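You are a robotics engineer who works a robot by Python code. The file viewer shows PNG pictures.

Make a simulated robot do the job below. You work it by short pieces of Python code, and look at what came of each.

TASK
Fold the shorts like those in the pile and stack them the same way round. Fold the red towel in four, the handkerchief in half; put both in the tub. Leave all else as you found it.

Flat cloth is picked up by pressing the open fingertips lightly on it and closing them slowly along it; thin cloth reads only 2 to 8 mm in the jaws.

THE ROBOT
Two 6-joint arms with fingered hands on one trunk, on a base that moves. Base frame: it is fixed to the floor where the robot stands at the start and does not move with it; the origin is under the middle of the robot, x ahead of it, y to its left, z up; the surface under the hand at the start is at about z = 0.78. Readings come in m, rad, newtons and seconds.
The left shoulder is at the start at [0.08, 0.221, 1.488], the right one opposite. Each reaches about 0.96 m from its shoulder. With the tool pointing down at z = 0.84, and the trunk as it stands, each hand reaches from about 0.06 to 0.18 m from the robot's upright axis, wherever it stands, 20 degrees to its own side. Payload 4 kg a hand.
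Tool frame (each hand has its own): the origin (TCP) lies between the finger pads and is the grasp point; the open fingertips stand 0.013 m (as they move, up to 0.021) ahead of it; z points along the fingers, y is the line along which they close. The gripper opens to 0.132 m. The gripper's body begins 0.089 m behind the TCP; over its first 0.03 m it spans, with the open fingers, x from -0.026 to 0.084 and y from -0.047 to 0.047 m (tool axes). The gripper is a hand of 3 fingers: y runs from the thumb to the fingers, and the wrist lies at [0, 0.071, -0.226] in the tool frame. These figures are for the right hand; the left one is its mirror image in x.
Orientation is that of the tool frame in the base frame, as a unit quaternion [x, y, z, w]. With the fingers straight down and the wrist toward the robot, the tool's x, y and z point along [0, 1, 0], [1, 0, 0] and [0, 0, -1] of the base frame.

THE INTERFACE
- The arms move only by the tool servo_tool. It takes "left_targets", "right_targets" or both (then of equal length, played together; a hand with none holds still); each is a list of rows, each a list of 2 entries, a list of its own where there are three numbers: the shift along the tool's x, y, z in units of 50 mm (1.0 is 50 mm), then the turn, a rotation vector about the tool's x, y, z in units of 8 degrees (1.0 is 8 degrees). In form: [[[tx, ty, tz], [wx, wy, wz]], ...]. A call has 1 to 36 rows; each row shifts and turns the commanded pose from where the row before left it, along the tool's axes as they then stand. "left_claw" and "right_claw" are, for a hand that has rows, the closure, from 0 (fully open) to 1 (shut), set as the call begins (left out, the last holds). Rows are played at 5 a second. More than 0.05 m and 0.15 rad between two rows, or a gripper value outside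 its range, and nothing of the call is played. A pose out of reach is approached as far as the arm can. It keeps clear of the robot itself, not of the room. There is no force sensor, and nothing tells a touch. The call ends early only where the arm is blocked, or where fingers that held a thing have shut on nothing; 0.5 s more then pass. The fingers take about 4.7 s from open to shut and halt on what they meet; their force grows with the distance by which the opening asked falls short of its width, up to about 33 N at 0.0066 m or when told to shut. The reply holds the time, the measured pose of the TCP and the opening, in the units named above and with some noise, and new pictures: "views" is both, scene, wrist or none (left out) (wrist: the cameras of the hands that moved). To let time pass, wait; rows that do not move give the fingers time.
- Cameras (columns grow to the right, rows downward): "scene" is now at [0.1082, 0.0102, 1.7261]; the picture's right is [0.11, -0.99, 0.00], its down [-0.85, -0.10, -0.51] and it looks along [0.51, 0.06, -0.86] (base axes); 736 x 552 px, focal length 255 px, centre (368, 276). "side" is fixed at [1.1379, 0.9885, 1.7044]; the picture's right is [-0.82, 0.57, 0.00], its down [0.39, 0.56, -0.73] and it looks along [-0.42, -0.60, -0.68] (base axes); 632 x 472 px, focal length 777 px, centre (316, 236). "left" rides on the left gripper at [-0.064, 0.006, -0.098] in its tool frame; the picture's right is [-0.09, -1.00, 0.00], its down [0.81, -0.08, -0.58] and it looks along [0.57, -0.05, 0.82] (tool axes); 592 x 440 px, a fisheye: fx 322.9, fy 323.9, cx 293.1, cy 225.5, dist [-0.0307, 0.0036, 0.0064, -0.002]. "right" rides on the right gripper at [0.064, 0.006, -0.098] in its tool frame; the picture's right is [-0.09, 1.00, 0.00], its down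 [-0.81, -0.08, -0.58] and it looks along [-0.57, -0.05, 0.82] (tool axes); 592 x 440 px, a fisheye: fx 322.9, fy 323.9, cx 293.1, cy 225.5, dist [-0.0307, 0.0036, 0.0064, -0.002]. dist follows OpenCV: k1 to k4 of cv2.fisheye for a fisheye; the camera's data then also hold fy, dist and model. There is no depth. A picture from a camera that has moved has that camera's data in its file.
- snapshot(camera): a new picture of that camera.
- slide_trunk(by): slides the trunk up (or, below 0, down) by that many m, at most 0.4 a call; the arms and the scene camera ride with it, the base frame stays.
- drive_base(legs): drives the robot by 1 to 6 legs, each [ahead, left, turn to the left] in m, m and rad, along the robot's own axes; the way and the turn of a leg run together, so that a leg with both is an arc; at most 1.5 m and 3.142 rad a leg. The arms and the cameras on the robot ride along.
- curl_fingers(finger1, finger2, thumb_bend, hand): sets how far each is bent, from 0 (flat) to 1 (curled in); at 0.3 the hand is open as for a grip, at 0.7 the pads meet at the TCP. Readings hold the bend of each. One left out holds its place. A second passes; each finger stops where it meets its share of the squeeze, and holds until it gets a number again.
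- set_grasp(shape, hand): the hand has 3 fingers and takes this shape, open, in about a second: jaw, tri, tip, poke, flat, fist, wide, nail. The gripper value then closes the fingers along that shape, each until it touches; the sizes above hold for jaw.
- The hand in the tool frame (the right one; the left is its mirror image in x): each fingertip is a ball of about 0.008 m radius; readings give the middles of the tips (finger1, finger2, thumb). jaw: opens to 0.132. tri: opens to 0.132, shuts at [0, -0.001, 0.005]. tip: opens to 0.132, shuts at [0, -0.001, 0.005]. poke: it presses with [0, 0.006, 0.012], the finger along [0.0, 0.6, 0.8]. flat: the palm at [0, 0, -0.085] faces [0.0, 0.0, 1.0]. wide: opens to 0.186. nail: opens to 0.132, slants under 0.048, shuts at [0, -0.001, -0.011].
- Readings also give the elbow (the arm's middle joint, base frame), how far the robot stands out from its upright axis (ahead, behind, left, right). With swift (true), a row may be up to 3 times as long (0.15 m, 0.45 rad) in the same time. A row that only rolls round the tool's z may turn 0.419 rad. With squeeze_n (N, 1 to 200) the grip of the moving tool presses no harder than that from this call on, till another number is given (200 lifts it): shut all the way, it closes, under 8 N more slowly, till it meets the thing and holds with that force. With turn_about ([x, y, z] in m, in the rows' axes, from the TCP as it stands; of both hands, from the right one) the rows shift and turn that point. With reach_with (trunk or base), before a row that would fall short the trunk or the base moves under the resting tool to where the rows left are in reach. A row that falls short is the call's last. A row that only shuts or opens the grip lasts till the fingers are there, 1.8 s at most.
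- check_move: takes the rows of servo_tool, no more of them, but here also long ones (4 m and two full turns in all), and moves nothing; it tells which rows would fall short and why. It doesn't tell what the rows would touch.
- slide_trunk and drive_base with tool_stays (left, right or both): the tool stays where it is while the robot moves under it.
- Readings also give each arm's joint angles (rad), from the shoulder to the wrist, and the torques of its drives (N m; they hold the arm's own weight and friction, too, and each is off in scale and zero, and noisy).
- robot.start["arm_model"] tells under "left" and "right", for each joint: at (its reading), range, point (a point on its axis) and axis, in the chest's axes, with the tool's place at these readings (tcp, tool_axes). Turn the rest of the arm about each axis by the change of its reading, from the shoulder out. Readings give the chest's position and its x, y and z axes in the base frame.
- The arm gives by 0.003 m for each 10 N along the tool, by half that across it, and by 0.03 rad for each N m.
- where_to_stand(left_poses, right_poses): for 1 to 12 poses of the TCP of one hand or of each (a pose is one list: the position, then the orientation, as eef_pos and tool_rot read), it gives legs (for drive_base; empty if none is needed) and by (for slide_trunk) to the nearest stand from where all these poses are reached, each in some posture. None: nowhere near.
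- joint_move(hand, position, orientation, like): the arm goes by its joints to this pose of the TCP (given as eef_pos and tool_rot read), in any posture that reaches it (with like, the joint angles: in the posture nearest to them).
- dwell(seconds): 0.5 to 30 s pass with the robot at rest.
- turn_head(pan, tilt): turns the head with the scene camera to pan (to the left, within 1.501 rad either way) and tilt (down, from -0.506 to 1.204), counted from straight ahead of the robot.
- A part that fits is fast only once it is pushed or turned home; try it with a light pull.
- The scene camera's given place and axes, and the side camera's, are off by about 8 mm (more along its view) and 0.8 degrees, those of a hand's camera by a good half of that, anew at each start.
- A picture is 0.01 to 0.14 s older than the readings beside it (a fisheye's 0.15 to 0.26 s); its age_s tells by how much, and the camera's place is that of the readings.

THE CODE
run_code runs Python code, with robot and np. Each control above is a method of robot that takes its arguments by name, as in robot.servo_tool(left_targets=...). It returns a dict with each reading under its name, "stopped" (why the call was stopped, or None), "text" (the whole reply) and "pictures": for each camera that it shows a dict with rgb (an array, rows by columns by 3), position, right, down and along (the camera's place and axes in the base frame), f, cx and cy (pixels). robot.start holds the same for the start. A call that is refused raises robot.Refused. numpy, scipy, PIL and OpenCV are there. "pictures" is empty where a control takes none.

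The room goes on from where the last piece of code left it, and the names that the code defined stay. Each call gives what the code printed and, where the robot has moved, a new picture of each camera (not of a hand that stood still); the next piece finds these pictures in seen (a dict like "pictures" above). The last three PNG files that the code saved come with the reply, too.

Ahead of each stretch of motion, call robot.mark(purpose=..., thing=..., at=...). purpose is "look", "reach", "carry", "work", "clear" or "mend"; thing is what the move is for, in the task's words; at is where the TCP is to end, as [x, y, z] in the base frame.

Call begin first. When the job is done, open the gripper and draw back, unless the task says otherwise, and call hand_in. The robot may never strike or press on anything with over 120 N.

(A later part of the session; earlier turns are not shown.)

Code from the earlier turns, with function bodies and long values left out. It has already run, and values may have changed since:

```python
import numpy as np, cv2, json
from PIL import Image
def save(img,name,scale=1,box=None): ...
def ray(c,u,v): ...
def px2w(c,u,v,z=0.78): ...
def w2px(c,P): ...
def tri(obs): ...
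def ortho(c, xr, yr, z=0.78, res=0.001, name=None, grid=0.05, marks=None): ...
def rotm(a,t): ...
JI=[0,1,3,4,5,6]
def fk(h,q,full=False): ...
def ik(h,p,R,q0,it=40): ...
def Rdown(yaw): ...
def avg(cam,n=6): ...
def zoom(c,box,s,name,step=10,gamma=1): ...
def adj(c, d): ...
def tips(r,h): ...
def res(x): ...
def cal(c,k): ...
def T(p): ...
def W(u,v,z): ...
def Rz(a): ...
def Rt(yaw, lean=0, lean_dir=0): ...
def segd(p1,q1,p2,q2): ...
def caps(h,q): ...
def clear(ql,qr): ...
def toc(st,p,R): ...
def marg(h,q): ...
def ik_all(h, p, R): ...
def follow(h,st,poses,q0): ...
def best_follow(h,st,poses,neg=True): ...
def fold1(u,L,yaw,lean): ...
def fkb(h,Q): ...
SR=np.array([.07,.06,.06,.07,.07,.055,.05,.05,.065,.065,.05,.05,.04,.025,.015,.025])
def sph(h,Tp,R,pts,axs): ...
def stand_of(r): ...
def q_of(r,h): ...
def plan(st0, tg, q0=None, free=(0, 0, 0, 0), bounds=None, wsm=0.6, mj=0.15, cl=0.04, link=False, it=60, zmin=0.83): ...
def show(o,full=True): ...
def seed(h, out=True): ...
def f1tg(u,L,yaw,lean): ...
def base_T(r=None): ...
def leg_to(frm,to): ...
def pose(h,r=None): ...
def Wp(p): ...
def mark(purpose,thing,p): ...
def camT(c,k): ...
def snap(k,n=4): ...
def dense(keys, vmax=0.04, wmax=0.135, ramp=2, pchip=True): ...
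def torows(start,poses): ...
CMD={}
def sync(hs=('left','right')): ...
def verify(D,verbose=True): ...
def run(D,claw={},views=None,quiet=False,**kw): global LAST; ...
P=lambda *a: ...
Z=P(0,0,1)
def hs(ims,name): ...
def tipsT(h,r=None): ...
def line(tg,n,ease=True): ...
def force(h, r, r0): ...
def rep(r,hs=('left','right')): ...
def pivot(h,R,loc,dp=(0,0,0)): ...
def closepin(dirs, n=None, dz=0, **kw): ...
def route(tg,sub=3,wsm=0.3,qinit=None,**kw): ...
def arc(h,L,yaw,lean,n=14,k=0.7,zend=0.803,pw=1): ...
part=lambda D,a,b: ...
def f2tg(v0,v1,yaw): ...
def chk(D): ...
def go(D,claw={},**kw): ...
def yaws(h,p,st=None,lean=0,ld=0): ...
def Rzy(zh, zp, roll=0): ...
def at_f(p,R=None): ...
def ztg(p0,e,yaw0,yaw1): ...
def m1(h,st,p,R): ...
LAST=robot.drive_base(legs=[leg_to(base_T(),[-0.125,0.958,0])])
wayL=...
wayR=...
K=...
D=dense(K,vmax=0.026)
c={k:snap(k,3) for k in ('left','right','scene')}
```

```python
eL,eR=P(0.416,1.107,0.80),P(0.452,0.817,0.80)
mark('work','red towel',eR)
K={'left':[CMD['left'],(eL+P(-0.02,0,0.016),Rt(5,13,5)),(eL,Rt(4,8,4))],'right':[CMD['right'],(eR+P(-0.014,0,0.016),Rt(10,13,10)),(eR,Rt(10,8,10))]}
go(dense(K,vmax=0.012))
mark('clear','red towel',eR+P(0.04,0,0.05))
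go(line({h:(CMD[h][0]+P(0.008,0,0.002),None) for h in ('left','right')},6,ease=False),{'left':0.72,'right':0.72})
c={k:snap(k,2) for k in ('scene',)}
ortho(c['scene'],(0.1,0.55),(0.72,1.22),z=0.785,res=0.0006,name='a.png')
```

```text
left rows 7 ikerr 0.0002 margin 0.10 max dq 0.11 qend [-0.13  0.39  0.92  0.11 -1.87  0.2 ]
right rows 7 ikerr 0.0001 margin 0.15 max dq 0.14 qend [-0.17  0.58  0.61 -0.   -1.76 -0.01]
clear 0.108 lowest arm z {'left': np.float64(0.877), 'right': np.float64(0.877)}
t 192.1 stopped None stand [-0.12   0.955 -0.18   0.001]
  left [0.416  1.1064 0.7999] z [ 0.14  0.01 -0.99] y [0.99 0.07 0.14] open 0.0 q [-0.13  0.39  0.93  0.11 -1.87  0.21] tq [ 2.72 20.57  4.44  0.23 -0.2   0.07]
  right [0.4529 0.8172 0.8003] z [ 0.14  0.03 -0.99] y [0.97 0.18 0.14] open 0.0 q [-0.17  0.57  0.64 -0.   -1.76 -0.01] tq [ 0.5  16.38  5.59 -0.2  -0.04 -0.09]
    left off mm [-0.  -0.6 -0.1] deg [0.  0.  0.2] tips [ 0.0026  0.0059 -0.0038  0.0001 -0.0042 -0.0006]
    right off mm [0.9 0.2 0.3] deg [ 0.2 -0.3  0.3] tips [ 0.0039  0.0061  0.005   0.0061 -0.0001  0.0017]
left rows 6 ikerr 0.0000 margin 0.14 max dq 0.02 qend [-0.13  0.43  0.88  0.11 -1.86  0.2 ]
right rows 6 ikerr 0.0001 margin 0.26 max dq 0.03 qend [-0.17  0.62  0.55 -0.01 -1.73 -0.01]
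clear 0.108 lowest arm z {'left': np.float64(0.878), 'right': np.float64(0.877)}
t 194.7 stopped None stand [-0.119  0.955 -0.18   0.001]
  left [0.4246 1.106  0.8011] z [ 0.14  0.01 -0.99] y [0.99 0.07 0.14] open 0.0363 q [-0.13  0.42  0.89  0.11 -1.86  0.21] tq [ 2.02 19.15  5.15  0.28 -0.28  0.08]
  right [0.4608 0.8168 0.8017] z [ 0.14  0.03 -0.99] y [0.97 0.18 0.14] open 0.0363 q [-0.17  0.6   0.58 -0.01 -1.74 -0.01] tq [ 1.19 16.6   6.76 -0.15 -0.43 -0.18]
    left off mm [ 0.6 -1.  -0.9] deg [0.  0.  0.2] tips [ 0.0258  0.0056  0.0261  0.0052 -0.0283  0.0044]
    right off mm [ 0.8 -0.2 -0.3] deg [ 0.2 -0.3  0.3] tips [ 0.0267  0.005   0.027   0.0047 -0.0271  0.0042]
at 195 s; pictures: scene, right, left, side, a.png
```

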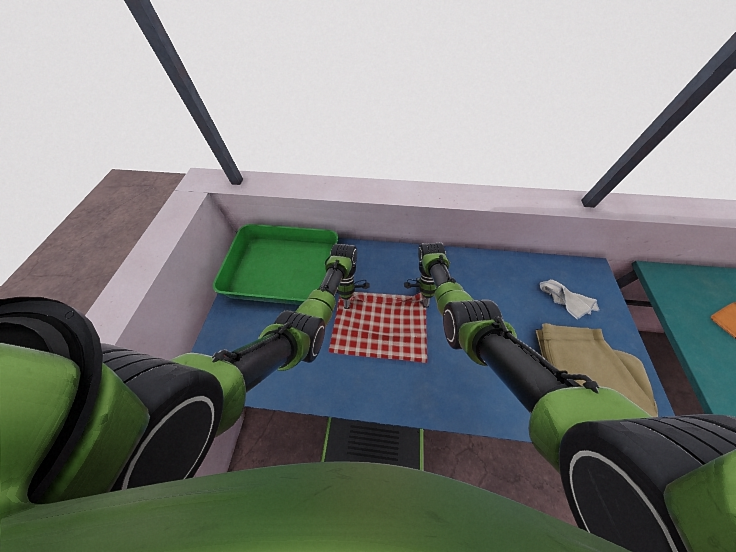

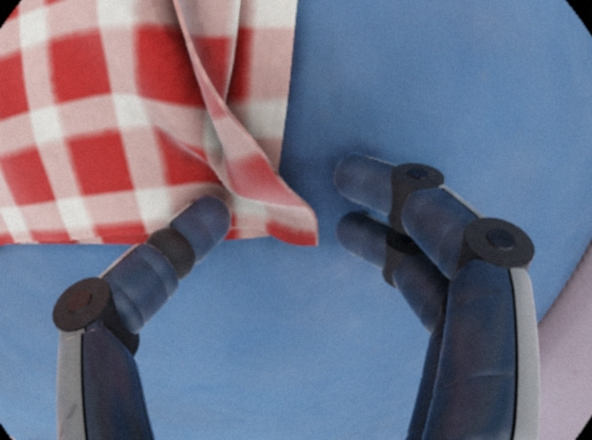

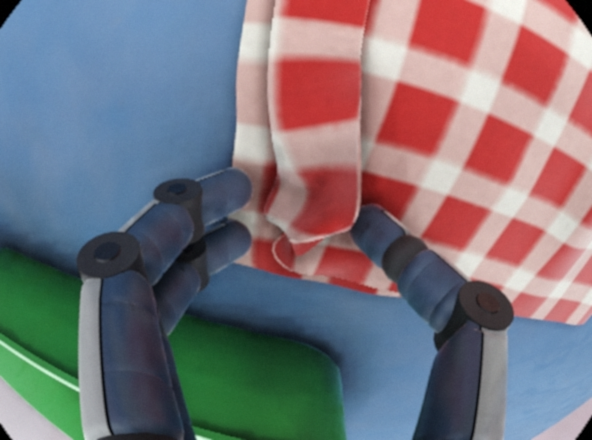

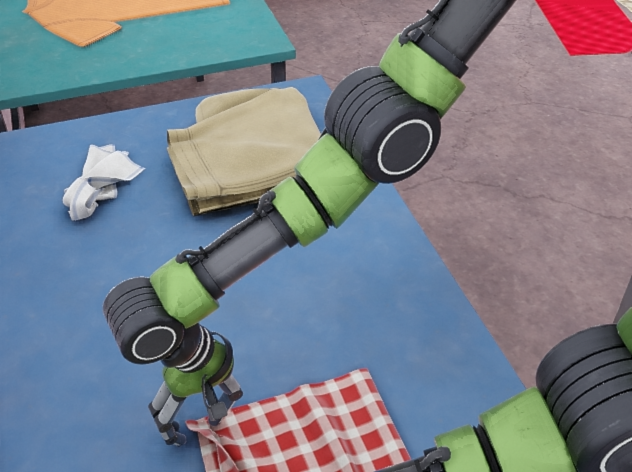

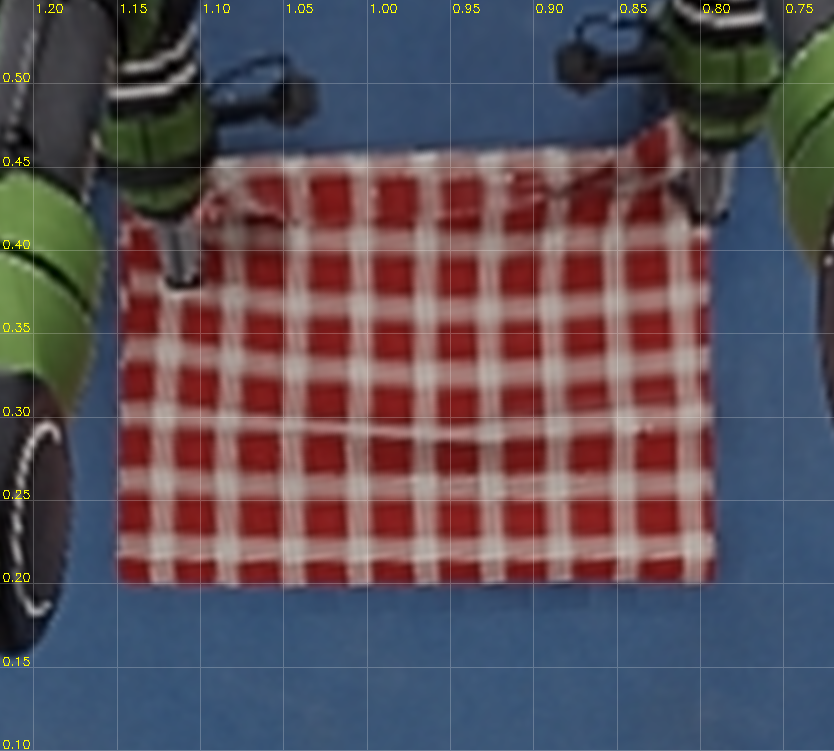

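```python
mark('work','red towel',P(0.49,1.07,0.81))
RL,RRr=Rt(4,13,4),Rt(6,16,6)
K={'left':[CMD['left'],(P(0.418,1.085,0.8055),RL),(P(0.422,1.06,0.8055),RL),(P(0.485,1.06,0.807),RL),(P(0.50,1.06,0.835),RL)],
   'right':[CMD['right'],(P(0.432,0.84,0.809),RRr),(P(0.43,0.895,0.807),RRr),(P(0.49,0.895,0.808),RRr),(P(0.50,0.895,0.835),RRr)]}
D=dense(K,vmax=0.014,ramp=1); verify(D); print(chk(D))
```

```text
left rows 15 ikerr 0.0001 margin 0.17 max dq 0.13 qend [-0.2   0.65  0.61  0.12 -1.72  0.26]
right rows 15 ikerr 0.0002 margin 0.21 max dq 0.19 qend [-0.29  0.65  0.61  0.07 -1.68  0.18]
clear -0.017 lowest arm z {'left': np.float64(0.88), 'right': np.float64(0.88)}
True
at 195 s; pictures: scene, side
```

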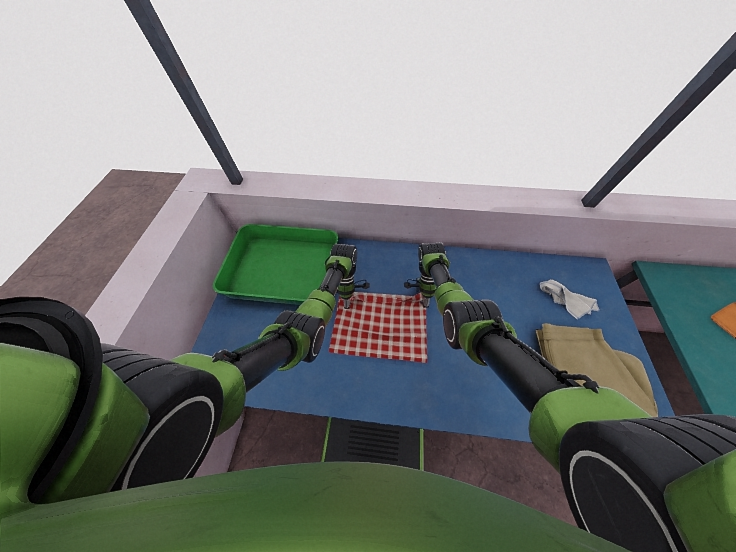

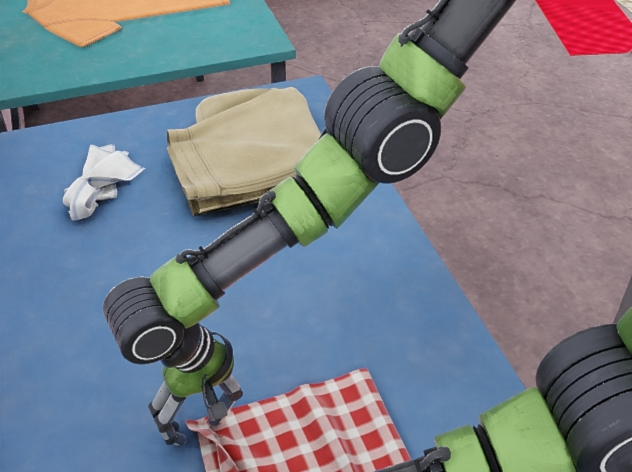

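```python
cs=snap('scene'); cl=snap('left'); cr=snap('right'); cd=snap('side')
Image.fromarray(cs['rgb'].astype(np.uint8)).resize((1472,1104),Image.LANCZOS).save('a.png')
hs([cl['rgb'].astype(np.uint8),cr['rgb'].astype(np.uint8)],'b.png')
ortho(cs,(0.0,0.75),(0.0,1.65),0.782,0.00125,'c.png')
print(stand_of(LAST)); 
for h in ('left','right'): print(pose(h)[0],tipsT(h).round(3),LAST[h+'_joint angles'])
print(LAST['text'])
```

```text
[-0.1195  0.9548 -0.1798  0.0006]
[0.4246 1.106  0.8011] [[0.452 1.096 0.799]
 [0.45  1.119 0.8  ]
 [0.397 1.104 0.793]] [-0.127, 0.419, 0.0, 0.892, 0.112, -1.855, 0.206]
[0.4608 0.8168 0.8017] [[0.485 0.834 0.801]
 [0.49  0.81  0.801]
 [0.435 0.812 0.794]] [-0.168, 0.602, 0.0, 0.583, -0.007, -1.737, -0.014]
t: 194.7
left_eef_pos: [0.9802, 0.7097, 0.8011]
left_tool_rot: [0.775, 0.628, 0.044, 0.054]
left_opening: 0.0363
left_shape: jaw
left_bend: [0.59, 0.59, 0.59]
left_fingertips: [[-0.0121, 0.0258, 0.0056], [0.0113, 0.0261, 0.0052], [-0.0002, -0.0283, 0.0044]]
left_joint angles: [-0.127, 0.419, 0.0, 0.892, 0.112, -1.855, 0.206]
left_joint torques: [2.02, 19.15, -0.23, 5.15, 0.28, -0.28, 0.08]
left_elbow: [0.721, 0.832, 1.161]
right_eef_pos: [0.9343, 0.4219, 0.8017]
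right_tool_rot: [0.741, 0.668, 0.049, 0.053]
right_opening: 0.0363
right_shape: jaw
right_bend: [0.59, 0.59, 0.59]
right_fingertips: [[0.0122, 0.0267, 0.005], [-0.012, 0.027, 0.0047], [-0.0005, -0.0271, 0.0042]]
right_joint angles: [-0.168, 0.602, 0.0, 0.583, -0.007, -1.737, -0.014]
right_joint torques: [1.19, 16.6, -0.16, 6.76, -0.15, -0.43, -0.18]
right_elbow: [0.668, 0.454, 1.201]
left joints allow a turn about the tool's z of: [3.316, -2.793]
right joints allow a turn about the tool's z of: [2.967, -2.967]
trunk travel left (down, up): [-0.741, 0.099]
robot x, y, heading: [0.4111, 0.7207, -0.287]
stands out: [0.68, 0.29, 0.3, 0.3]
chest position: [0.4156, 0.7163, 1.4881]
chest axes: [[0.9594, -0.282, -0.0031], [0.282, 0.9594, -0.0001], [0.003, -0.0008, 1.0]]
head pan, tilt: [0.113, 1.03]
at 195 s; pictures: a.png, b.png, c.png
```

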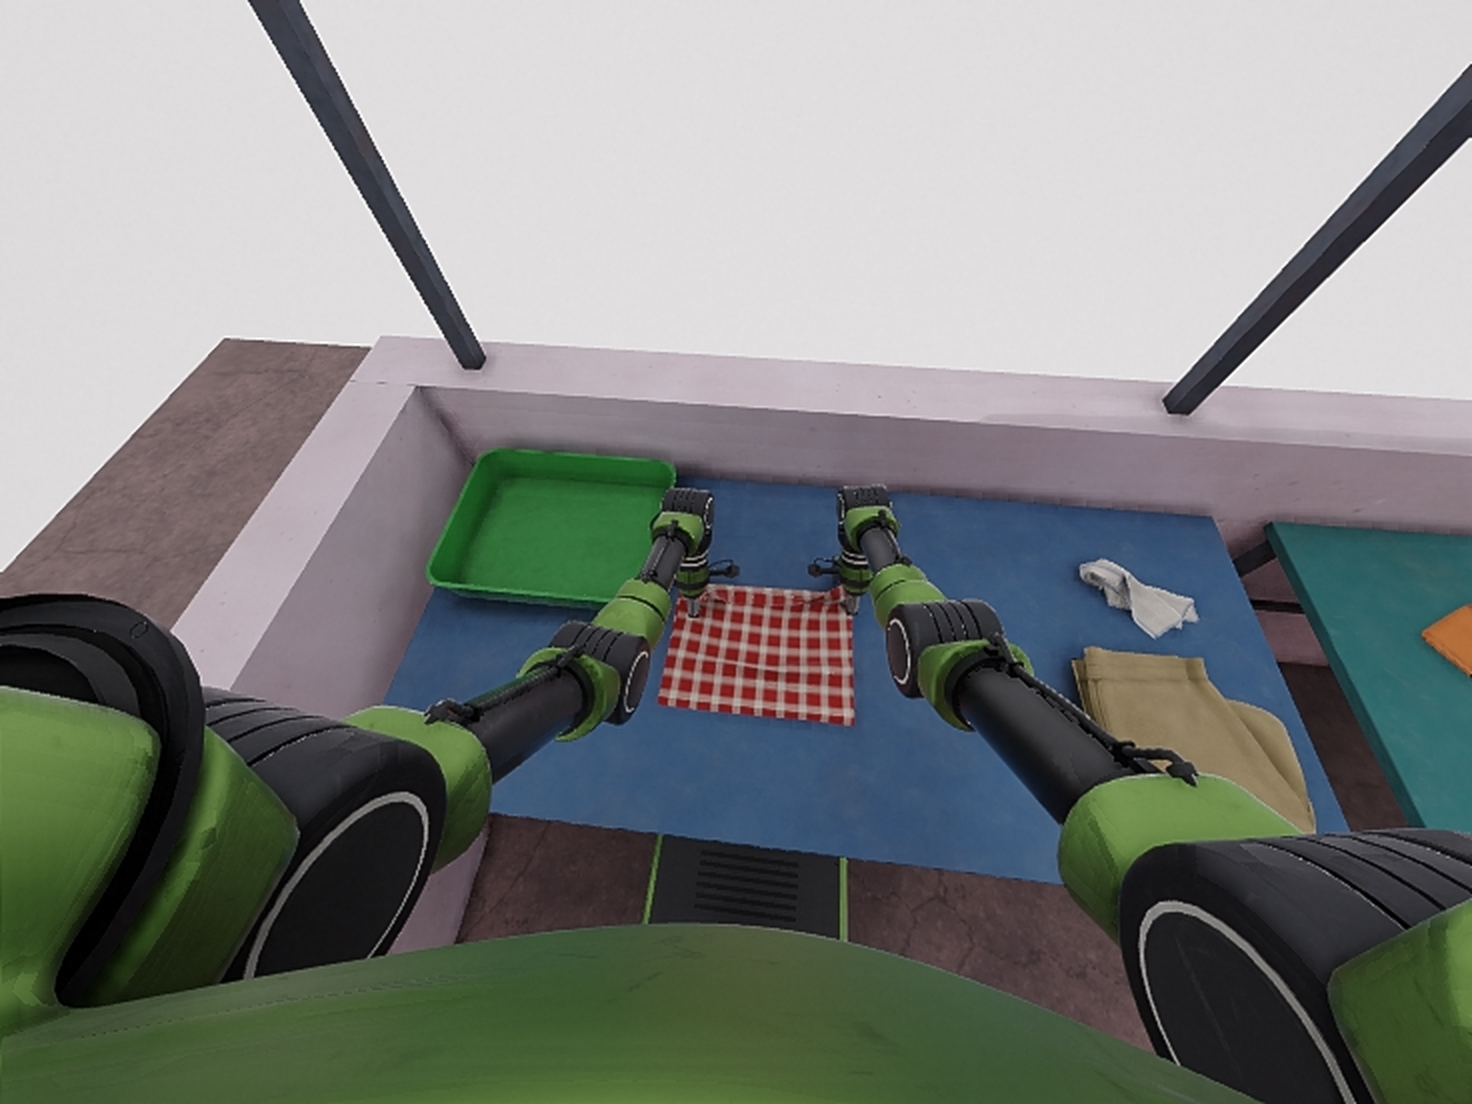

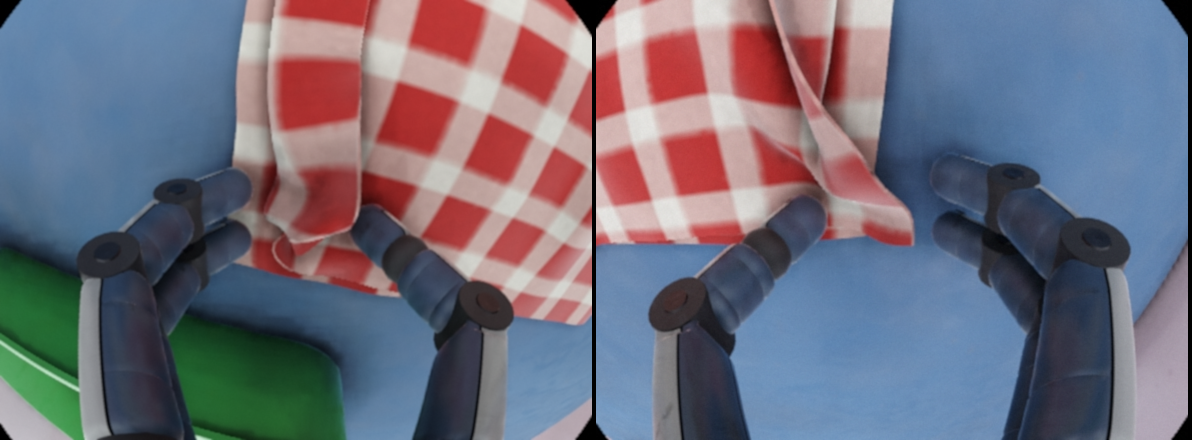

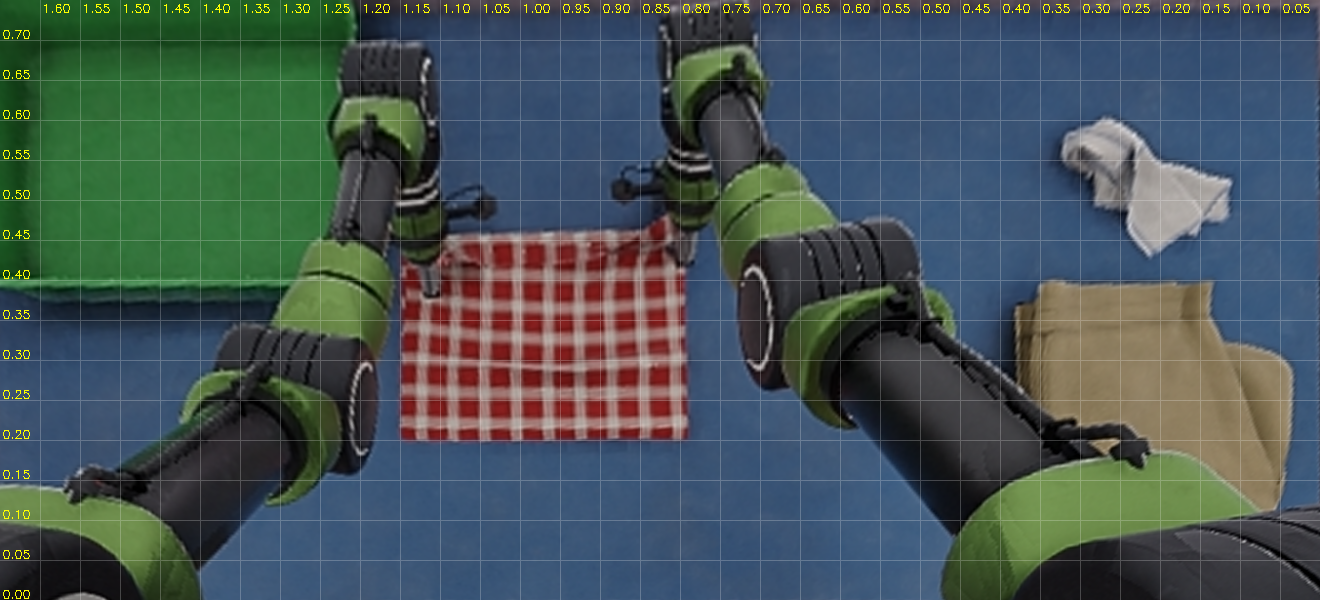

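```python
RL=Rt(4,13,4); RR_=Rt(6,16,6)
K={'left':[CMD['left'],(P(0.424,1.086,0.805),RL),(P(0.485,1.082,0.8065),RL),(P(0.505,1.082,0.835),RL)],
   'right':[CMD['right'],(P(0.435,0.866,0.807),RR_),(P(0.492,0.866,0.808),RR_),(P(0.505,0.862,0.835),RR_)]}
D=dense(K,vmax=0.016)
verify(D); print(chk(D))
for h in D: print(h,[ (p+R@[0,-0.028,0.0044]).round(3) for p,R in D[h]])
print(CMD)
```

```text
left rows 12 ikerr 0.0002 margin 0.17 max dq 0.15 qend [-0.16  0.66  0.6   0.11 -1.72  0.22]
right rows 12 ikerr 0.0002 margin 0.22 max dq 0.15 qend [-0.23  0.63  0.65  0.05 -1.7   0.12]
clear 0.033 lowest arm z {'left': np.float64(0.88), 'right': np.float64(0.879)}
True
left [array([0.397, 1.103, 0.794]), array([0.397, 1.097, 0.794]), array([0.397, 1.091, 0.794]), array([0.398, 1.086, 0.794]), array([0.399, 1.084, 0.795]), array([0.41 , 1.082, 0.795]), array([0.429, 1.081, 0.795]), array([0.449, 1.08 , 0.795]), array([0.462, 1.08 , 0.797]), array([0.471, 1.08 , 0.808]), array([0.477, 1.08 , 0.82 ]), array([0.479, 1.08 , 0.824])]
right [array([0.429, 0.817, 0.794]), array([0.42 , 0.832, 0.795]), array([0.413, 0.849, 0.795]), array([0.41 , 0.861, 0.795]), array([0.41 , 0.863, 0.795]), array([0.422, 0.863, 0.795]), array([0.44 , 0.863, 0.796]), array([0.458, 0.863, 0.796]), array([0.469, 0.863, 0.797]), array([0.475, 0.862, 0.807]), array([0.479, 0.86 , 0.819]), array([0.479, 0.859, 0.823])]
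{'left': (array([0.424, 1.107, 0.802]), array([[-0.0698,  0.9879,  0.1388],
       [ 0.9976,  0.0691,  0.0097],
       [ 0.    ,  0.1392, -0.9903]])), 'right': (array([0.46 , 0.817, 0.802]), array([[-0.1736,  0.9752,  0.1371],
       [ 0.9848,  0.172 ,  0.0242],
       [ 0.    ,  0.1392, -0.9903]]))}
at 195 s; pictures: scene, side
```

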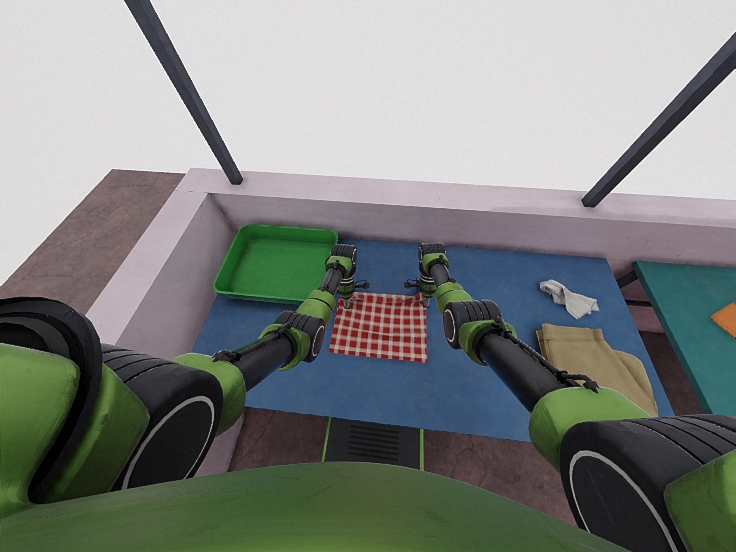

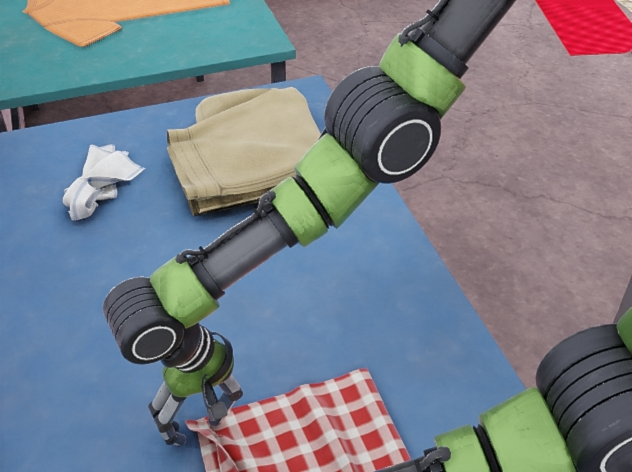

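```python
mark('work','red towel',P(0.505,0.862,0.835))
go(D)
cs=snap('scene'); cl=snap('left'); cr=snap('right')
hs([cl['rgb'].astype(np.uint8),cr['rgb'].astype(np.uint8)],'b.png')
ortho(cs,(0.1,0.6),(0.7,1.25),0.783,0.0006,'c.png')
```

```text
left rows 12 ikerr 0.0002 margin 0.17 max dq 0.15 qend [-0.16  0.66  0.6   0.11 -1.72  0.22]
right rows 12 ikerr 0.0002 margin 0.22 max dq 0.15 qend [-0.23  0.63  0.65  0.05 -1.7   0.12]
clear 0.033 lowest arm z {'left': np.float64(0.88), 'right': np.float64(0.879)}
t 198.2 stopped None stand [-0.119  0.955 -0.18   0.001]
  left [0.5048 1.0811 0.8337] z [ 0.22  0.02 -0.98] y [0.97 0.07 0.22] open 0.0363 q [-0.16  0.65  0.61  0.1  -1.72  0.23] tq [ 1.75 25.26  4.83  0.36 -0.29  0.13]
  right [0.5044 0.8614 0.8348] z [ 0.27  0.03 -0.96] y [0.96 0.11 0.28] open 0.0373 q [-0.23  0.61  0.68  0.05 -1.7   0.12] tq [ 0.47 18.14  6.6  -0.04 -0.22 -0.15]
    left off mm [-0.2 -0.9 -1.3] deg [0.2 0.3 0.1] tips [ 0.0258  0.0056  0.0261  0.0052 -0.0283  0.0044]
    right off mm [-0.6 -0.6 -0.2] deg [0.1 0.  0.5] tips [ 0.0267  0.005   0.027   0.0047 -0.0281  0.0035]
at 198 s; pictures: scene, right, left, side, b.png, c.png
```

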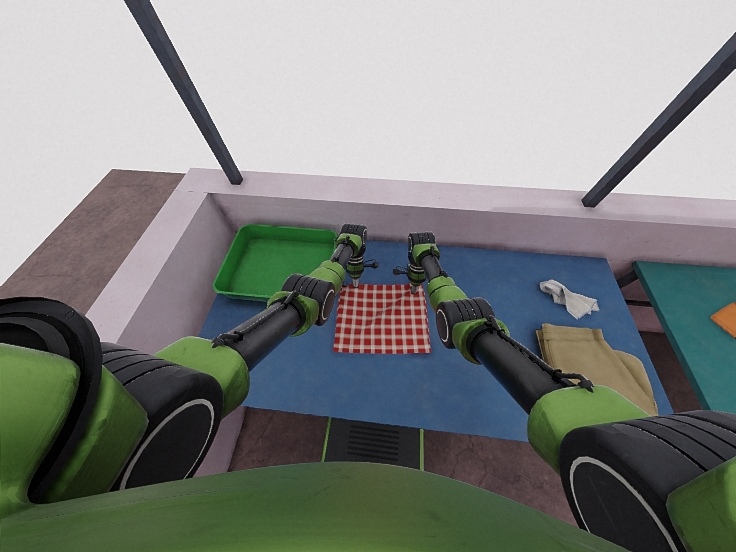

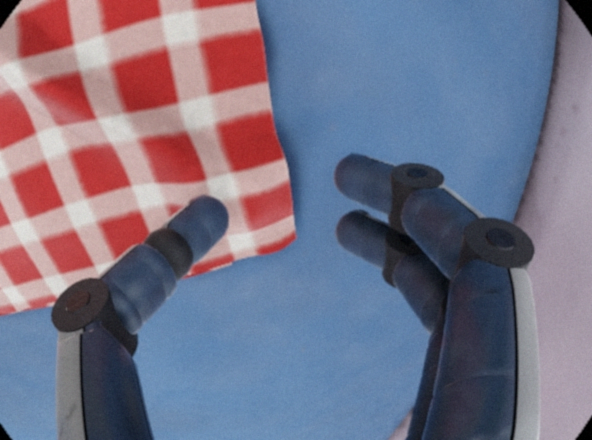

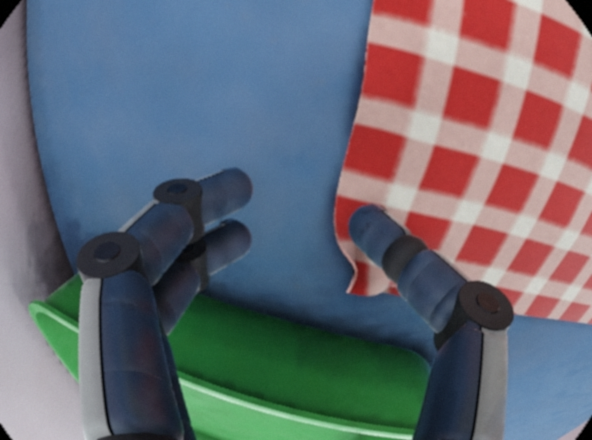

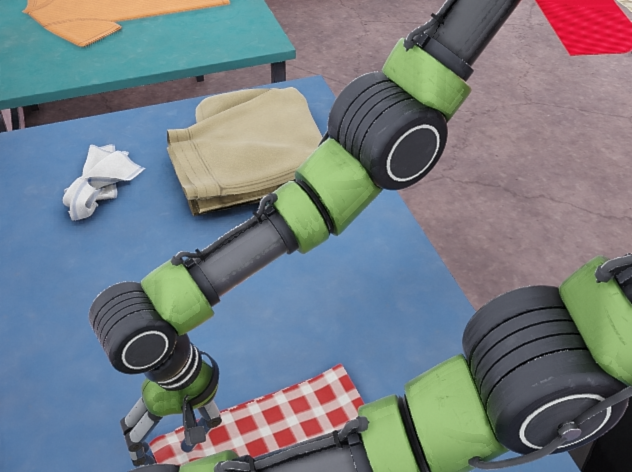

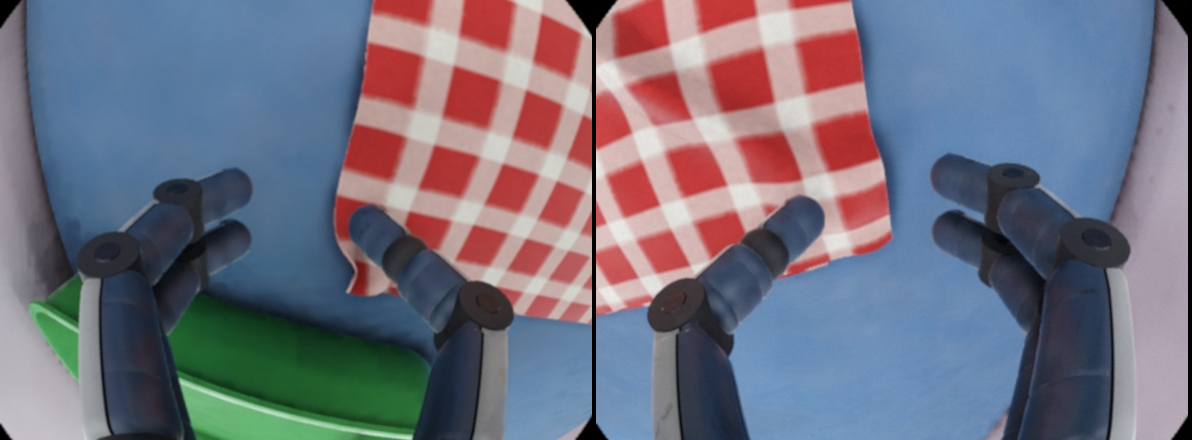

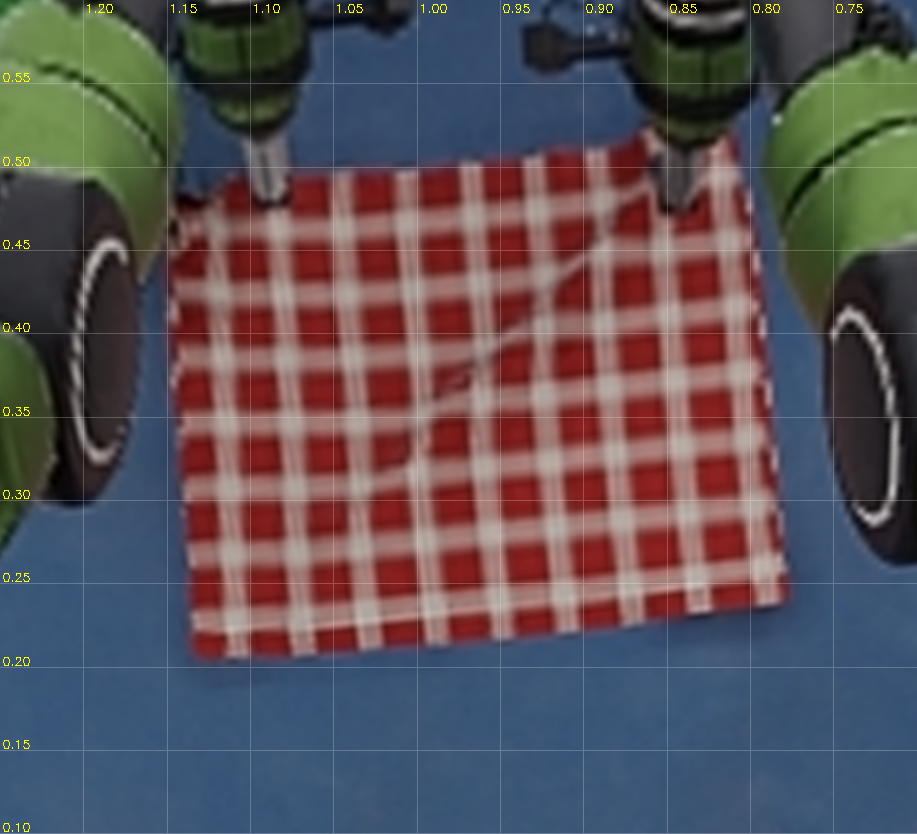

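```python
a=ortho(cl,(0.36,0.56),(0.98,1.2),0.783,0.0004,grid=0.02)
b=ortho(cr,(0.36,0.56),(0.76,0.98),0.783,0.0004,grid=0.02)
hs([a,b],'a.png')
cd=snap('side')
zoom(cd,(130,340,400,472),4,'b.png')
st=stand_of(LAST)
for dz in (0,-0.02,-0.04,-0.06):
  for ln in (4,0,-3):
    s=st+[0,0,0,dz]
    print(dz,ln,m1('left',s,P(0.488,1.118,0.795),Rt(5,ln,5)),m1('right',s,P(0.512,0.84,0.795),Rt(5,ln,5)))
```

```text
0 4 -- --
0 0 -- --
0 -3 -- --
-0.02 4 -- --
-0.02 0 -- --
-0.02 -3 -- --
-0.04 4 0.14(q4 0.32) --
-0.04 0 -- --
-0.04 -3 -- --
-0.06 4 0.12(q4 0.59) --
-0.06 0 -- --
-0.06 -3 -- --
at 198 s; pictures: a.png, b.png
```

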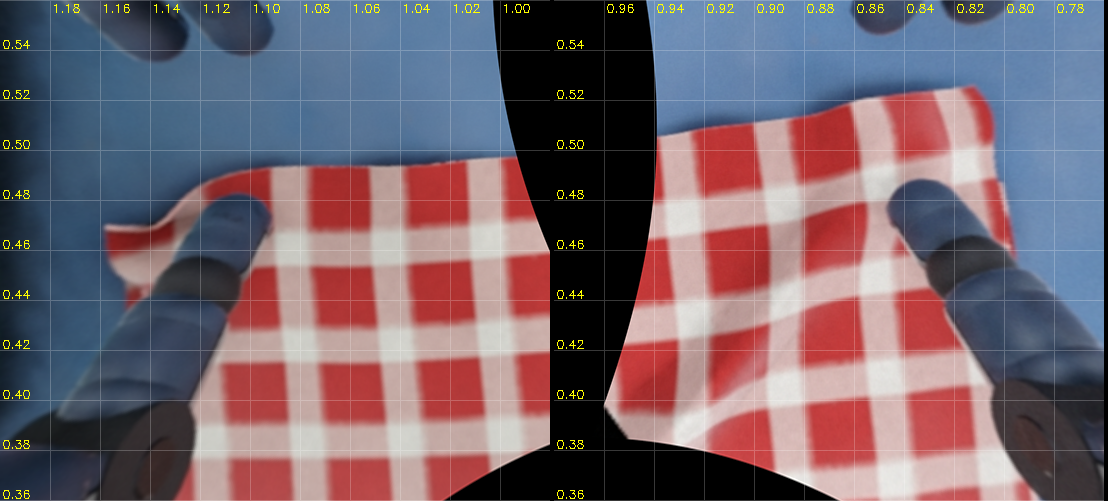

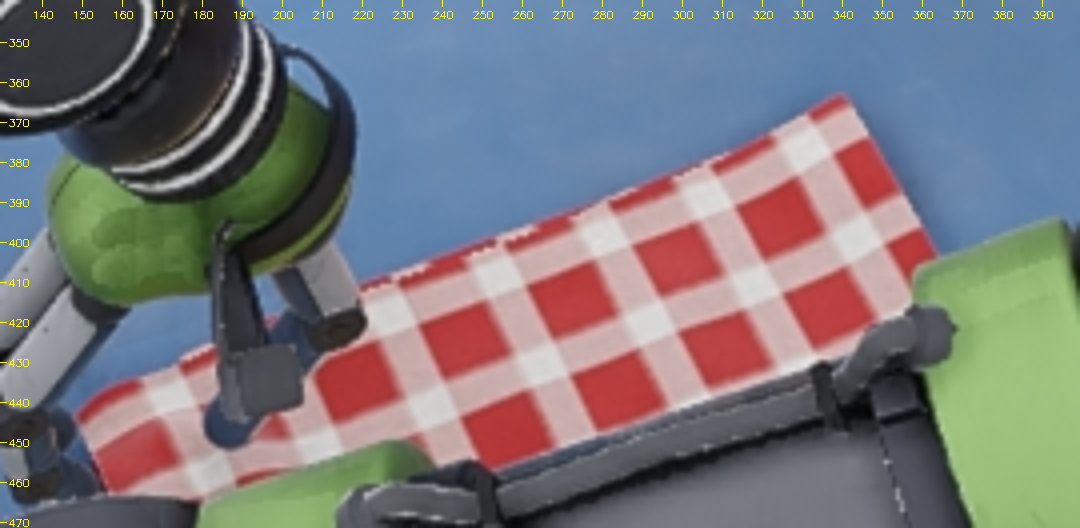

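```python
a=zoom(cl,(310,180,430,320),5,None); b=zoom(cs,(320,270,380,315),14,None)
hs([a,b],'a.png')
print('L',yaws('left',P(0.475,1.135,0.795)))
print('R',yaws('right',P(0.507,0.82,0.795)))
print('L',yaws('left',P(0.18,1.12,1.0)))
print('R',yaws('right',P(0.2,0.80,1.0)))
print('L',yaws('left',P(0.18,1.12,1.0),lean=25))
print('R',yaws('right',P(0.2,0.80,1.0),lean=25))
```

```text
Traceback (most recent call last):
  File "code91", line 1, in <module>
    a=zoom(cl,(310,180,430,320),5,None); b=zoom(cs,(320,270,380,315),14,None)
  File "code4", line 12, in zoom
    Image.fromarray(im).save(name)
    ~~~~~~~~~~~~~~~~~~~~~~~~^^^^^^
ValueError: unknown file extension:
at 198 s; pictures: none, as the robot has not moved
```

```python
zoom(cl,(310,180,430,320),5,'a.png'); zoom(cs,(320,270,380,315),14,'b.png')
print('L',yaws('left',P(0.475,1.135,0.795)))
print('R',yaws('right',P(0.507,0.82,0.795)))
print('L',yaws('left',P(0.18,1.12,1.0)))
print('R',yaws('right',P(0.2,0.80,1.0)))
print('L',yaws('left',P(0.18,1.12,1.0),lean=25))
print('R',yaws('right',P(0.2,0.80,1.0),lean=25))
```

```text
L -180:0.00 -165:0.46 -150:0.83 -135:0.81 -120:0.71 -105:0.59 -90:0.44 -75:0.18 75:0.35 90:0.53 105:0.67 120:0.77 135:0.85 150:0.62 165:0.20
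R -180:0.16 -165:0.07 -150:0.53 -135:0.66 -120:0.56 -105:0.40 120:0.36 135:0.53 150:0.64 165:0.61
L -180:-0.06 -165:-0.04 -150:-0.02 -135:0.01 -120:0.05 90:0.06 105:0.02 120:-0.01 135:-0.04 150:-0.06
R -180:-0.02 -150:-0.02 -135:-0.00 -120:0.03 -105:0.06 -90:0.10 120:0.10 135:0.06 150:0.03 165:-0.00
L -180:-0.01 -165:0.00 -150:0.01 -135:0.02 -120:0.02 -105:0.03 -90:0.02 45:-0.04 60:-0.04 75:-0.05 90:-0.05 105:-0.05 120:-0.04 135:-0.03 150:-0.03 165:-0.02
R -180:0.01 -165:0.00 -150:-0.01 -135:-0.02 -120:-0.02 -105:-0.02 -90:-0.02 -75:-0.02 -60:-0.01 -45:-0.00 90:0.02 105:0.06 120:0.06 135:0.05 150:0.04 165:0.03
at 198 s; pictures: a.png, b.png
```

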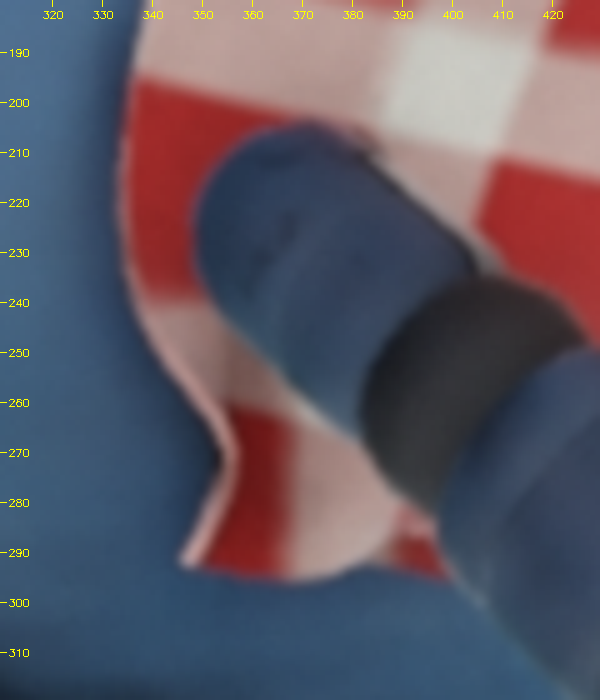

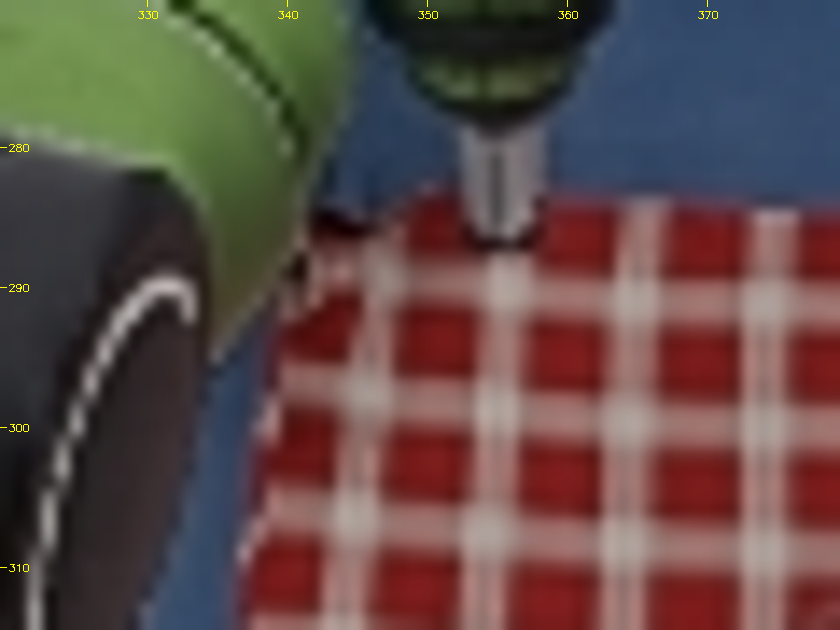

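```python
print(tri([(cl,346,292),(cs,341.5,284.7)]), tri([(cl,372,295),(cs,341.3,288.5)]))
st=stand_of(LAST)
W0=30; 
for dz in (0,-0.02,-0.04):
    tg={'left':[(P(0.472,1.132,0.795),Rt(65),W0),(P(0.35,1.122,0.905),Rt(80),(3,3,2)),(P(0.20,1.11,1.0),Rt(90),(3,3,2)),(P(0.44,1.13,0.80),Rt(85),(10,10,4))],
        'right':[(P(0.507,0.822,0.795),Rt(-80),W0),(P(0.38,0.812,0.905),Rt(-85),(3,3,2)),(P(0.23,0.80,1.0),Rt(-85),(3,3,2)),(P(0.47,0.82,0.80),Rt(-85),(10,10,4))]}
    q0={'left':np.array([0,0.5,0.9,0.2,-1.5,-1.2]),'right':np.array([0,0.5,0.9,-0.2,-1.5,-1.2])}
    for h in q0:
        s=[q for q in ik_all(h,*toc(st+[0,0,0,-0.04],tg[h][3][0],tg[h][3][1])) if q[5]<0]; q0[h]=s[0][JI]
    o=plan(st+[0,0,0,dz],tg,q0,wsm=0.1); show(o)
```

```text
(array([0.4733, 1.1427, 0.7991]), [np.float64(0.0007962679864251925), np.float64(0.0007962679864250837)]) (array([0.4574, 1.1415, 0.7969]), [np.float64(0.00014800967403296407), np.float64(0.0001480096740331181)])
cost 1.37 stand [-0.119  0.955 -0.18   0.001] clear 0.208
  left err 0.0004 margin 0.14
      [0.472 1.132 0.795] [-0. -0. -0.] [ 0.04  0.68  0.37  0.61 -1.45  0.89]
      [0.35  1.122 0.905] [0. 0. 0.] [ 0.05  0.06  1.66  0.71 -1.83  1.5 ]
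      [0.2  1.11 1.  ] [ 4.  3. -8.] [ 0.09 -0.33  2.3   0.8  -1.86  1.93]
      [0.44 1.13 0.8 ] [-0. -0. -0.] [ 0.06  0.36  0.94  0.7  -1.46  1.29]
  right err 0.0048 margin 0.15
      [0.503 0.822 0.798] [-1.  2.  1.] [-0.04  0.73  0.3   0.74 -1.21  1.1 ]
      [0.38  0.812 0.905] [ 0. -0. -0.] [-0.02  0.13  1.58  0.7  -1.72  1.61]
      [0.23 0.8  1.  ] [-0.  3.  5.] [ 0.01 -0.28  2.28  0.73 -1.86  1.82]
      [0.47 0.82 0.8 ] [-0.  0.  0.] [-0.04  0.49  0.74  0.72 -1.34  1.31]
cost 0.73 stand [-0.119  0.955 -0.18  -0.019] clear 0.208
  left err 0.0008 margin 0.14
      [0.472 1.132 0.795] [-0. -0. -0.] [ 0.04  0.58  0.62  0.61 -1.58  0.98]
      [0.35  1.122 0.905] [-0. -0. -1.] [ 0.05  0.06  1.72  0.72 -1.86  1.55]
      [0.2   1.11  0.999] [ 12.   7. -17.] [ 0.22 -0.32  2.31  0.95 -1.86  2.06]
      [0.44 1.13 0.8 ] [-0. -0. -0.] [ 0.06  0.34  1.04  0.69 -1.51  1.34]
  right err 0.0004 margin 0.14
      [0.507 0.822 0.795] [-0.  0.  0.] [-0.04  0.74  0.32  0.73 -1.27  1.14]
      [0.38  0.812 0.905] [ 0. -0. -0.] [-0.02  0.13  1.63  0.71 -1.76  1.65]
      [0.23 0.8  1.  ] [ 5.  0. 13.] [ 0.08 -0.26  2.3   0.82 -1.86  1.96]
      [0.47 0.82 0.8 ] [-0.  0.  0.] [-0.04  0.45  0.86  0.71 -1.41  1.37]
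cost 1.70 stand [-0.119  0.955 -0.18  -0.039] clear 0.208
  left err 0.0011 margin 0.13
      [0.472 1.132 0.795] [-0. -0. -0.] [ 0.04  0.54  0.77  0.61 -1.66  1.04]
      [0.35  1.122 0.905] [-0. -2. -3.] [ 0.05  0.04  1.8   0.72 -1.86  1.61]
      [0.201 1.11  0.999] [ 20.   9. -22.] [ 0.33 -0.32  2.31  1.1  -1.87  2.15]
      [0.44 1.13 0.8 ] [-0. -0. -0.] [ 0.06  0.32  1.13  0.69 -1.57  1.38]
  right err 0.0008 margin 0.14
      [0.507 0.822 0.795] [-0.  0.  0.] [-0.04  0.63  0.6   0.7  -1.4   1.25]
      [0.38  0.812 0.905] [ 0. -0.  0.] [-0.02  0.14  1.68  0.72 -1.8   1.69]
      [0.23  0.8   0.999] [13. -2. 20.] [ 0.19 -0.24  2.31  0.98 -1.86  2.08]
      [0.47 0.82 0.8 ] [-0.  0.  0.] [-0.04  0.43  0.96  0.7  -1.47  1.42]
at 198 s; pictures: none, as the robot has not moved
```

```python
for z in (0.86,0.87,0.88):
    print(z,[px2w(cl,u,v,z).round(3) if True else 0 for u,v in [(30,308),(200,383),(300,410),(400,432)]], [px2w(cs,u,v,z).round(3) for u,v in [(338,232),(337,240)]])
print([px2w(cl,u,v,0.782).round(3) for u,v in [(210,298),(300,325),(420,355)]])
a=ortho(cs,(0.3,0.8),(1.05,1.7),0.87,0.001); b=ortho(cl,(0.3,0.8),(1.05,1.4),0.87,0.001)
hs([a,b],'a.png')
print(SR)
```

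```text
0.86 [array([0.704, 1.212, 0.86 ]), array([0.538, 1.186, 0.86 ]), array([0.48, 1.18, 0.86]), array([0.418, 1.186, 0.86 ])] [array([0.701, 1.19 , 0.86 ]), array([0.657, 1.187, 0.86 ])]
0.87 [array([0.675, 1.184, 0.87 ]), array([0.532, 1.161, 0.87 ]), array([0.483, 1.156, 0.87 ]), array([0.429, 1.161, 0.87 ])] [array([0.693, 1.188, 0.87 ]), array([0.649, 1.184, 0.87 ])]
0.88 [array([0.645, 1.155, 0.88 ]), array([0.526, 1.136, 0.88 ]), array([0.485, 1.132, 0.88 ]), array([0.44 , 1.136, 0.88 ])] [array([0.685, 1.185, 0.88 ]), array([0.641, 1.182, 0.88 ])]
[array([0.564, 1.206, 0.782]), array([0.492, 1.205, 0.782]), array([0.393, 1.209, 0.782])]
[0.07  0.06  0.06  0.07  0.07  0.055 0.05  0.05  0.065 0.065 0.05  0.05  0.04  0.025 0.015 0.025]
at 198 s; pictures: a.png
```

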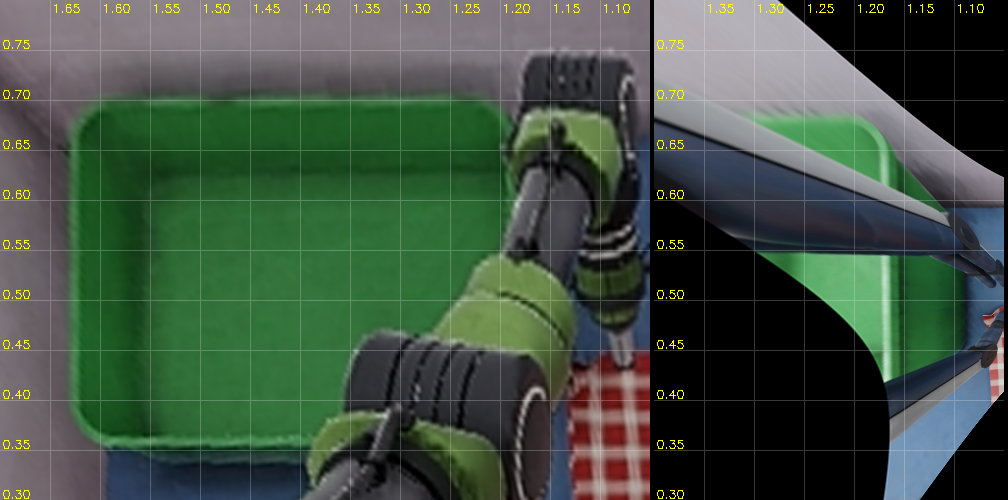

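```python
st=stand_of(LAST)
for y in (25,35,45):
  for ln,ld in ((6,0),(9,-20),(9,0),(12,-30),(12,-50)):
    R=Rt(y,ln,ld); th=P(0.459,1.103,0.79); p=th-R@[0,-0.028,0.0044]
    print(y,ln,ld,m1('left',st,p,R),p.round(3),[round((p+R@t)[2]-0.79,4) for t in ([-0.012,0.026,0.0056],[0.012,0.026,0.0052])])
for y in (-85,-92):
  for ln,ld in ((0,0),(4,5),(7,5)):
    R=Rt(y,ln,ld); th=P(0.505,0.842,0.789); p=th-R@[0,-0.028,0.0040]
    print(y,ln,ld,m1('right',st,p,R),p.round(3),[round((p+R@t)[2]-0.789,4) for t in ([-0.012,0.027,0.005],[0.012,0.027,0.005])])
```

```text
25 6 0 -- [0.484 1.115 0.797] [np.float64(0.0045), np.float64(0.0038)]
25 9 -20 0.20(q4 0.39) [0.484 1.115 0.797] [np.float64(0.0061), np.float64(0.0039)]
25 9 0 0.29(q4 0.47) [0.483 1.115 0.798] [np.float64(0.0073), np.float64(0.0061)]
25 12 -30 0.33(q4 0.51) [0.483 1.115 0.798] [np.float64(0.0073), np.float64(0.0036)]
25 12 -50 -- [0.484 1.116 0.796] [np.float64(0.0041), np.float64(-0.0003)]
35 6 0 0.15(q4 0.33) [0.481 1.119 0.797] [np.float64(0.0041), np.float64(0.0031)]
35 9 -20 0.33(q4 0.51) [0.481 1.119 0.797] [np.float64(0.0052), np.float64(0.0025)]
35 9 0 0.40(q4 0.58) [0.481 1.119 0.798] [np.float64(0.0068), np.float64(0.0051)]
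35 12 -30 0.40(q4 0.58) [0.481 1.12  0.797] [np.float64(0.0058), np.float64(0.0017)]
35 12 -50 0.03(q4 0.21) [0.481 1.12  0.795] [np.float64(0.0023), np.float64(-0.0023)]
45 6 0 0.34(q4 0.53) [0.478 1.123 0.796] [np.float64(0.0037), np.float64(0.0023)]
45 9 -20 0.43(q4 0.62) [0.478 1.123 0.796] [np.float64(0.0041), np.float64(0.0011)]
45 9 0 0.42(q4 0.68) [0.478 1.123 0.797] [np.float64(0.0061), np.float64(0.0039)]
45 12 -30 0.42(q4 0.66) [0.478 1.123 0.796] [np.float64(0.0041), np.float64(-0.0003)]
45 12 -50 0.25(q4 0.44) [0.478 1.123 0.794] [np.float64(0.0003), np.float64(-0.0042)]
-85 0 0 -- [0.507 0.814 0.793] [np.float64(-0.001), np.float64(-0.001)]
-85 4 5 0.33(q4 0.51) [0.507 0.814 0.793] [np.float64(-0.0018), np.float64(-0.0002)]
-85 7 5 0.45(q4 0.64) [0.507 0.814 0.793] [np.float64(-0.0025), np.float64(0.0005)]
-92 0 0 0.27(q4 0.46) [0.504 0.814 0.793] [np.float64(-0.001), np.float64(-0.001)]
-92 4 5 0.46(q4 0.64) [0.504 0.814 0.793] [np.float64(-0.0023), np.float64(-0.0006)]
-92 7 5 0.55(q4 0.73) [0.504 0.814 0.793] [np.float64(-0.0033), np.float64(-0.0004)]
at 198 s; pictures: none, as the robot has not moved
```

```python
RL=Rt(35,2.5,15); RR_=Rt(-85,0,0)
thL=P(0.458,1.104,0.7895); thR=P(0.505,0.841,0.789)
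pL=thL-RL@[0,-0.028,0.0044]; pR=thR-RR_@[0,-0.028,0.004]
print(pL,pR)
for dz in (-0.02,-0.03,-0.04): print(dz,m1('left',st+[0,0,0,dz],pL,RL),m1('right',st+[0,0,0,dz],pR,RR_))
K={'left':[CMD['left'],(pL+Z*0.048,RL)],'right':[CMD['right'],(pR+Z*0.048,RR_)]}
D=dense(K); verify(D); print(chk(D))
```

```text
[0.4807 1.12   0.795 ] [0.5074 0.8131 0.793 ]
-0.02 0.11(q4 0.30) 0.35(q4 0.53)
-0.03 0.30(q4 0.49) 0.44(q4 0.63)
-0.04 0.24(q4 0.59) 0.52(q4 0.70)
left rows 14 ikerr 0.0001 margin 0.20 max dq 0.03 qend [-0.03  0.64  0.63  0.4  -1.8   0.62]
right rows 14 ikerr 0.0002 margin 0.33 max dq 0.10 qend [-0.02  0.57  0.74  0.71 -1.42  1.35]
clear 0.039 lowest arm z {'left': np.float64(0.912), 'right': np.float64(0.909)}
True
at 198 s; pictures: scene, side
```

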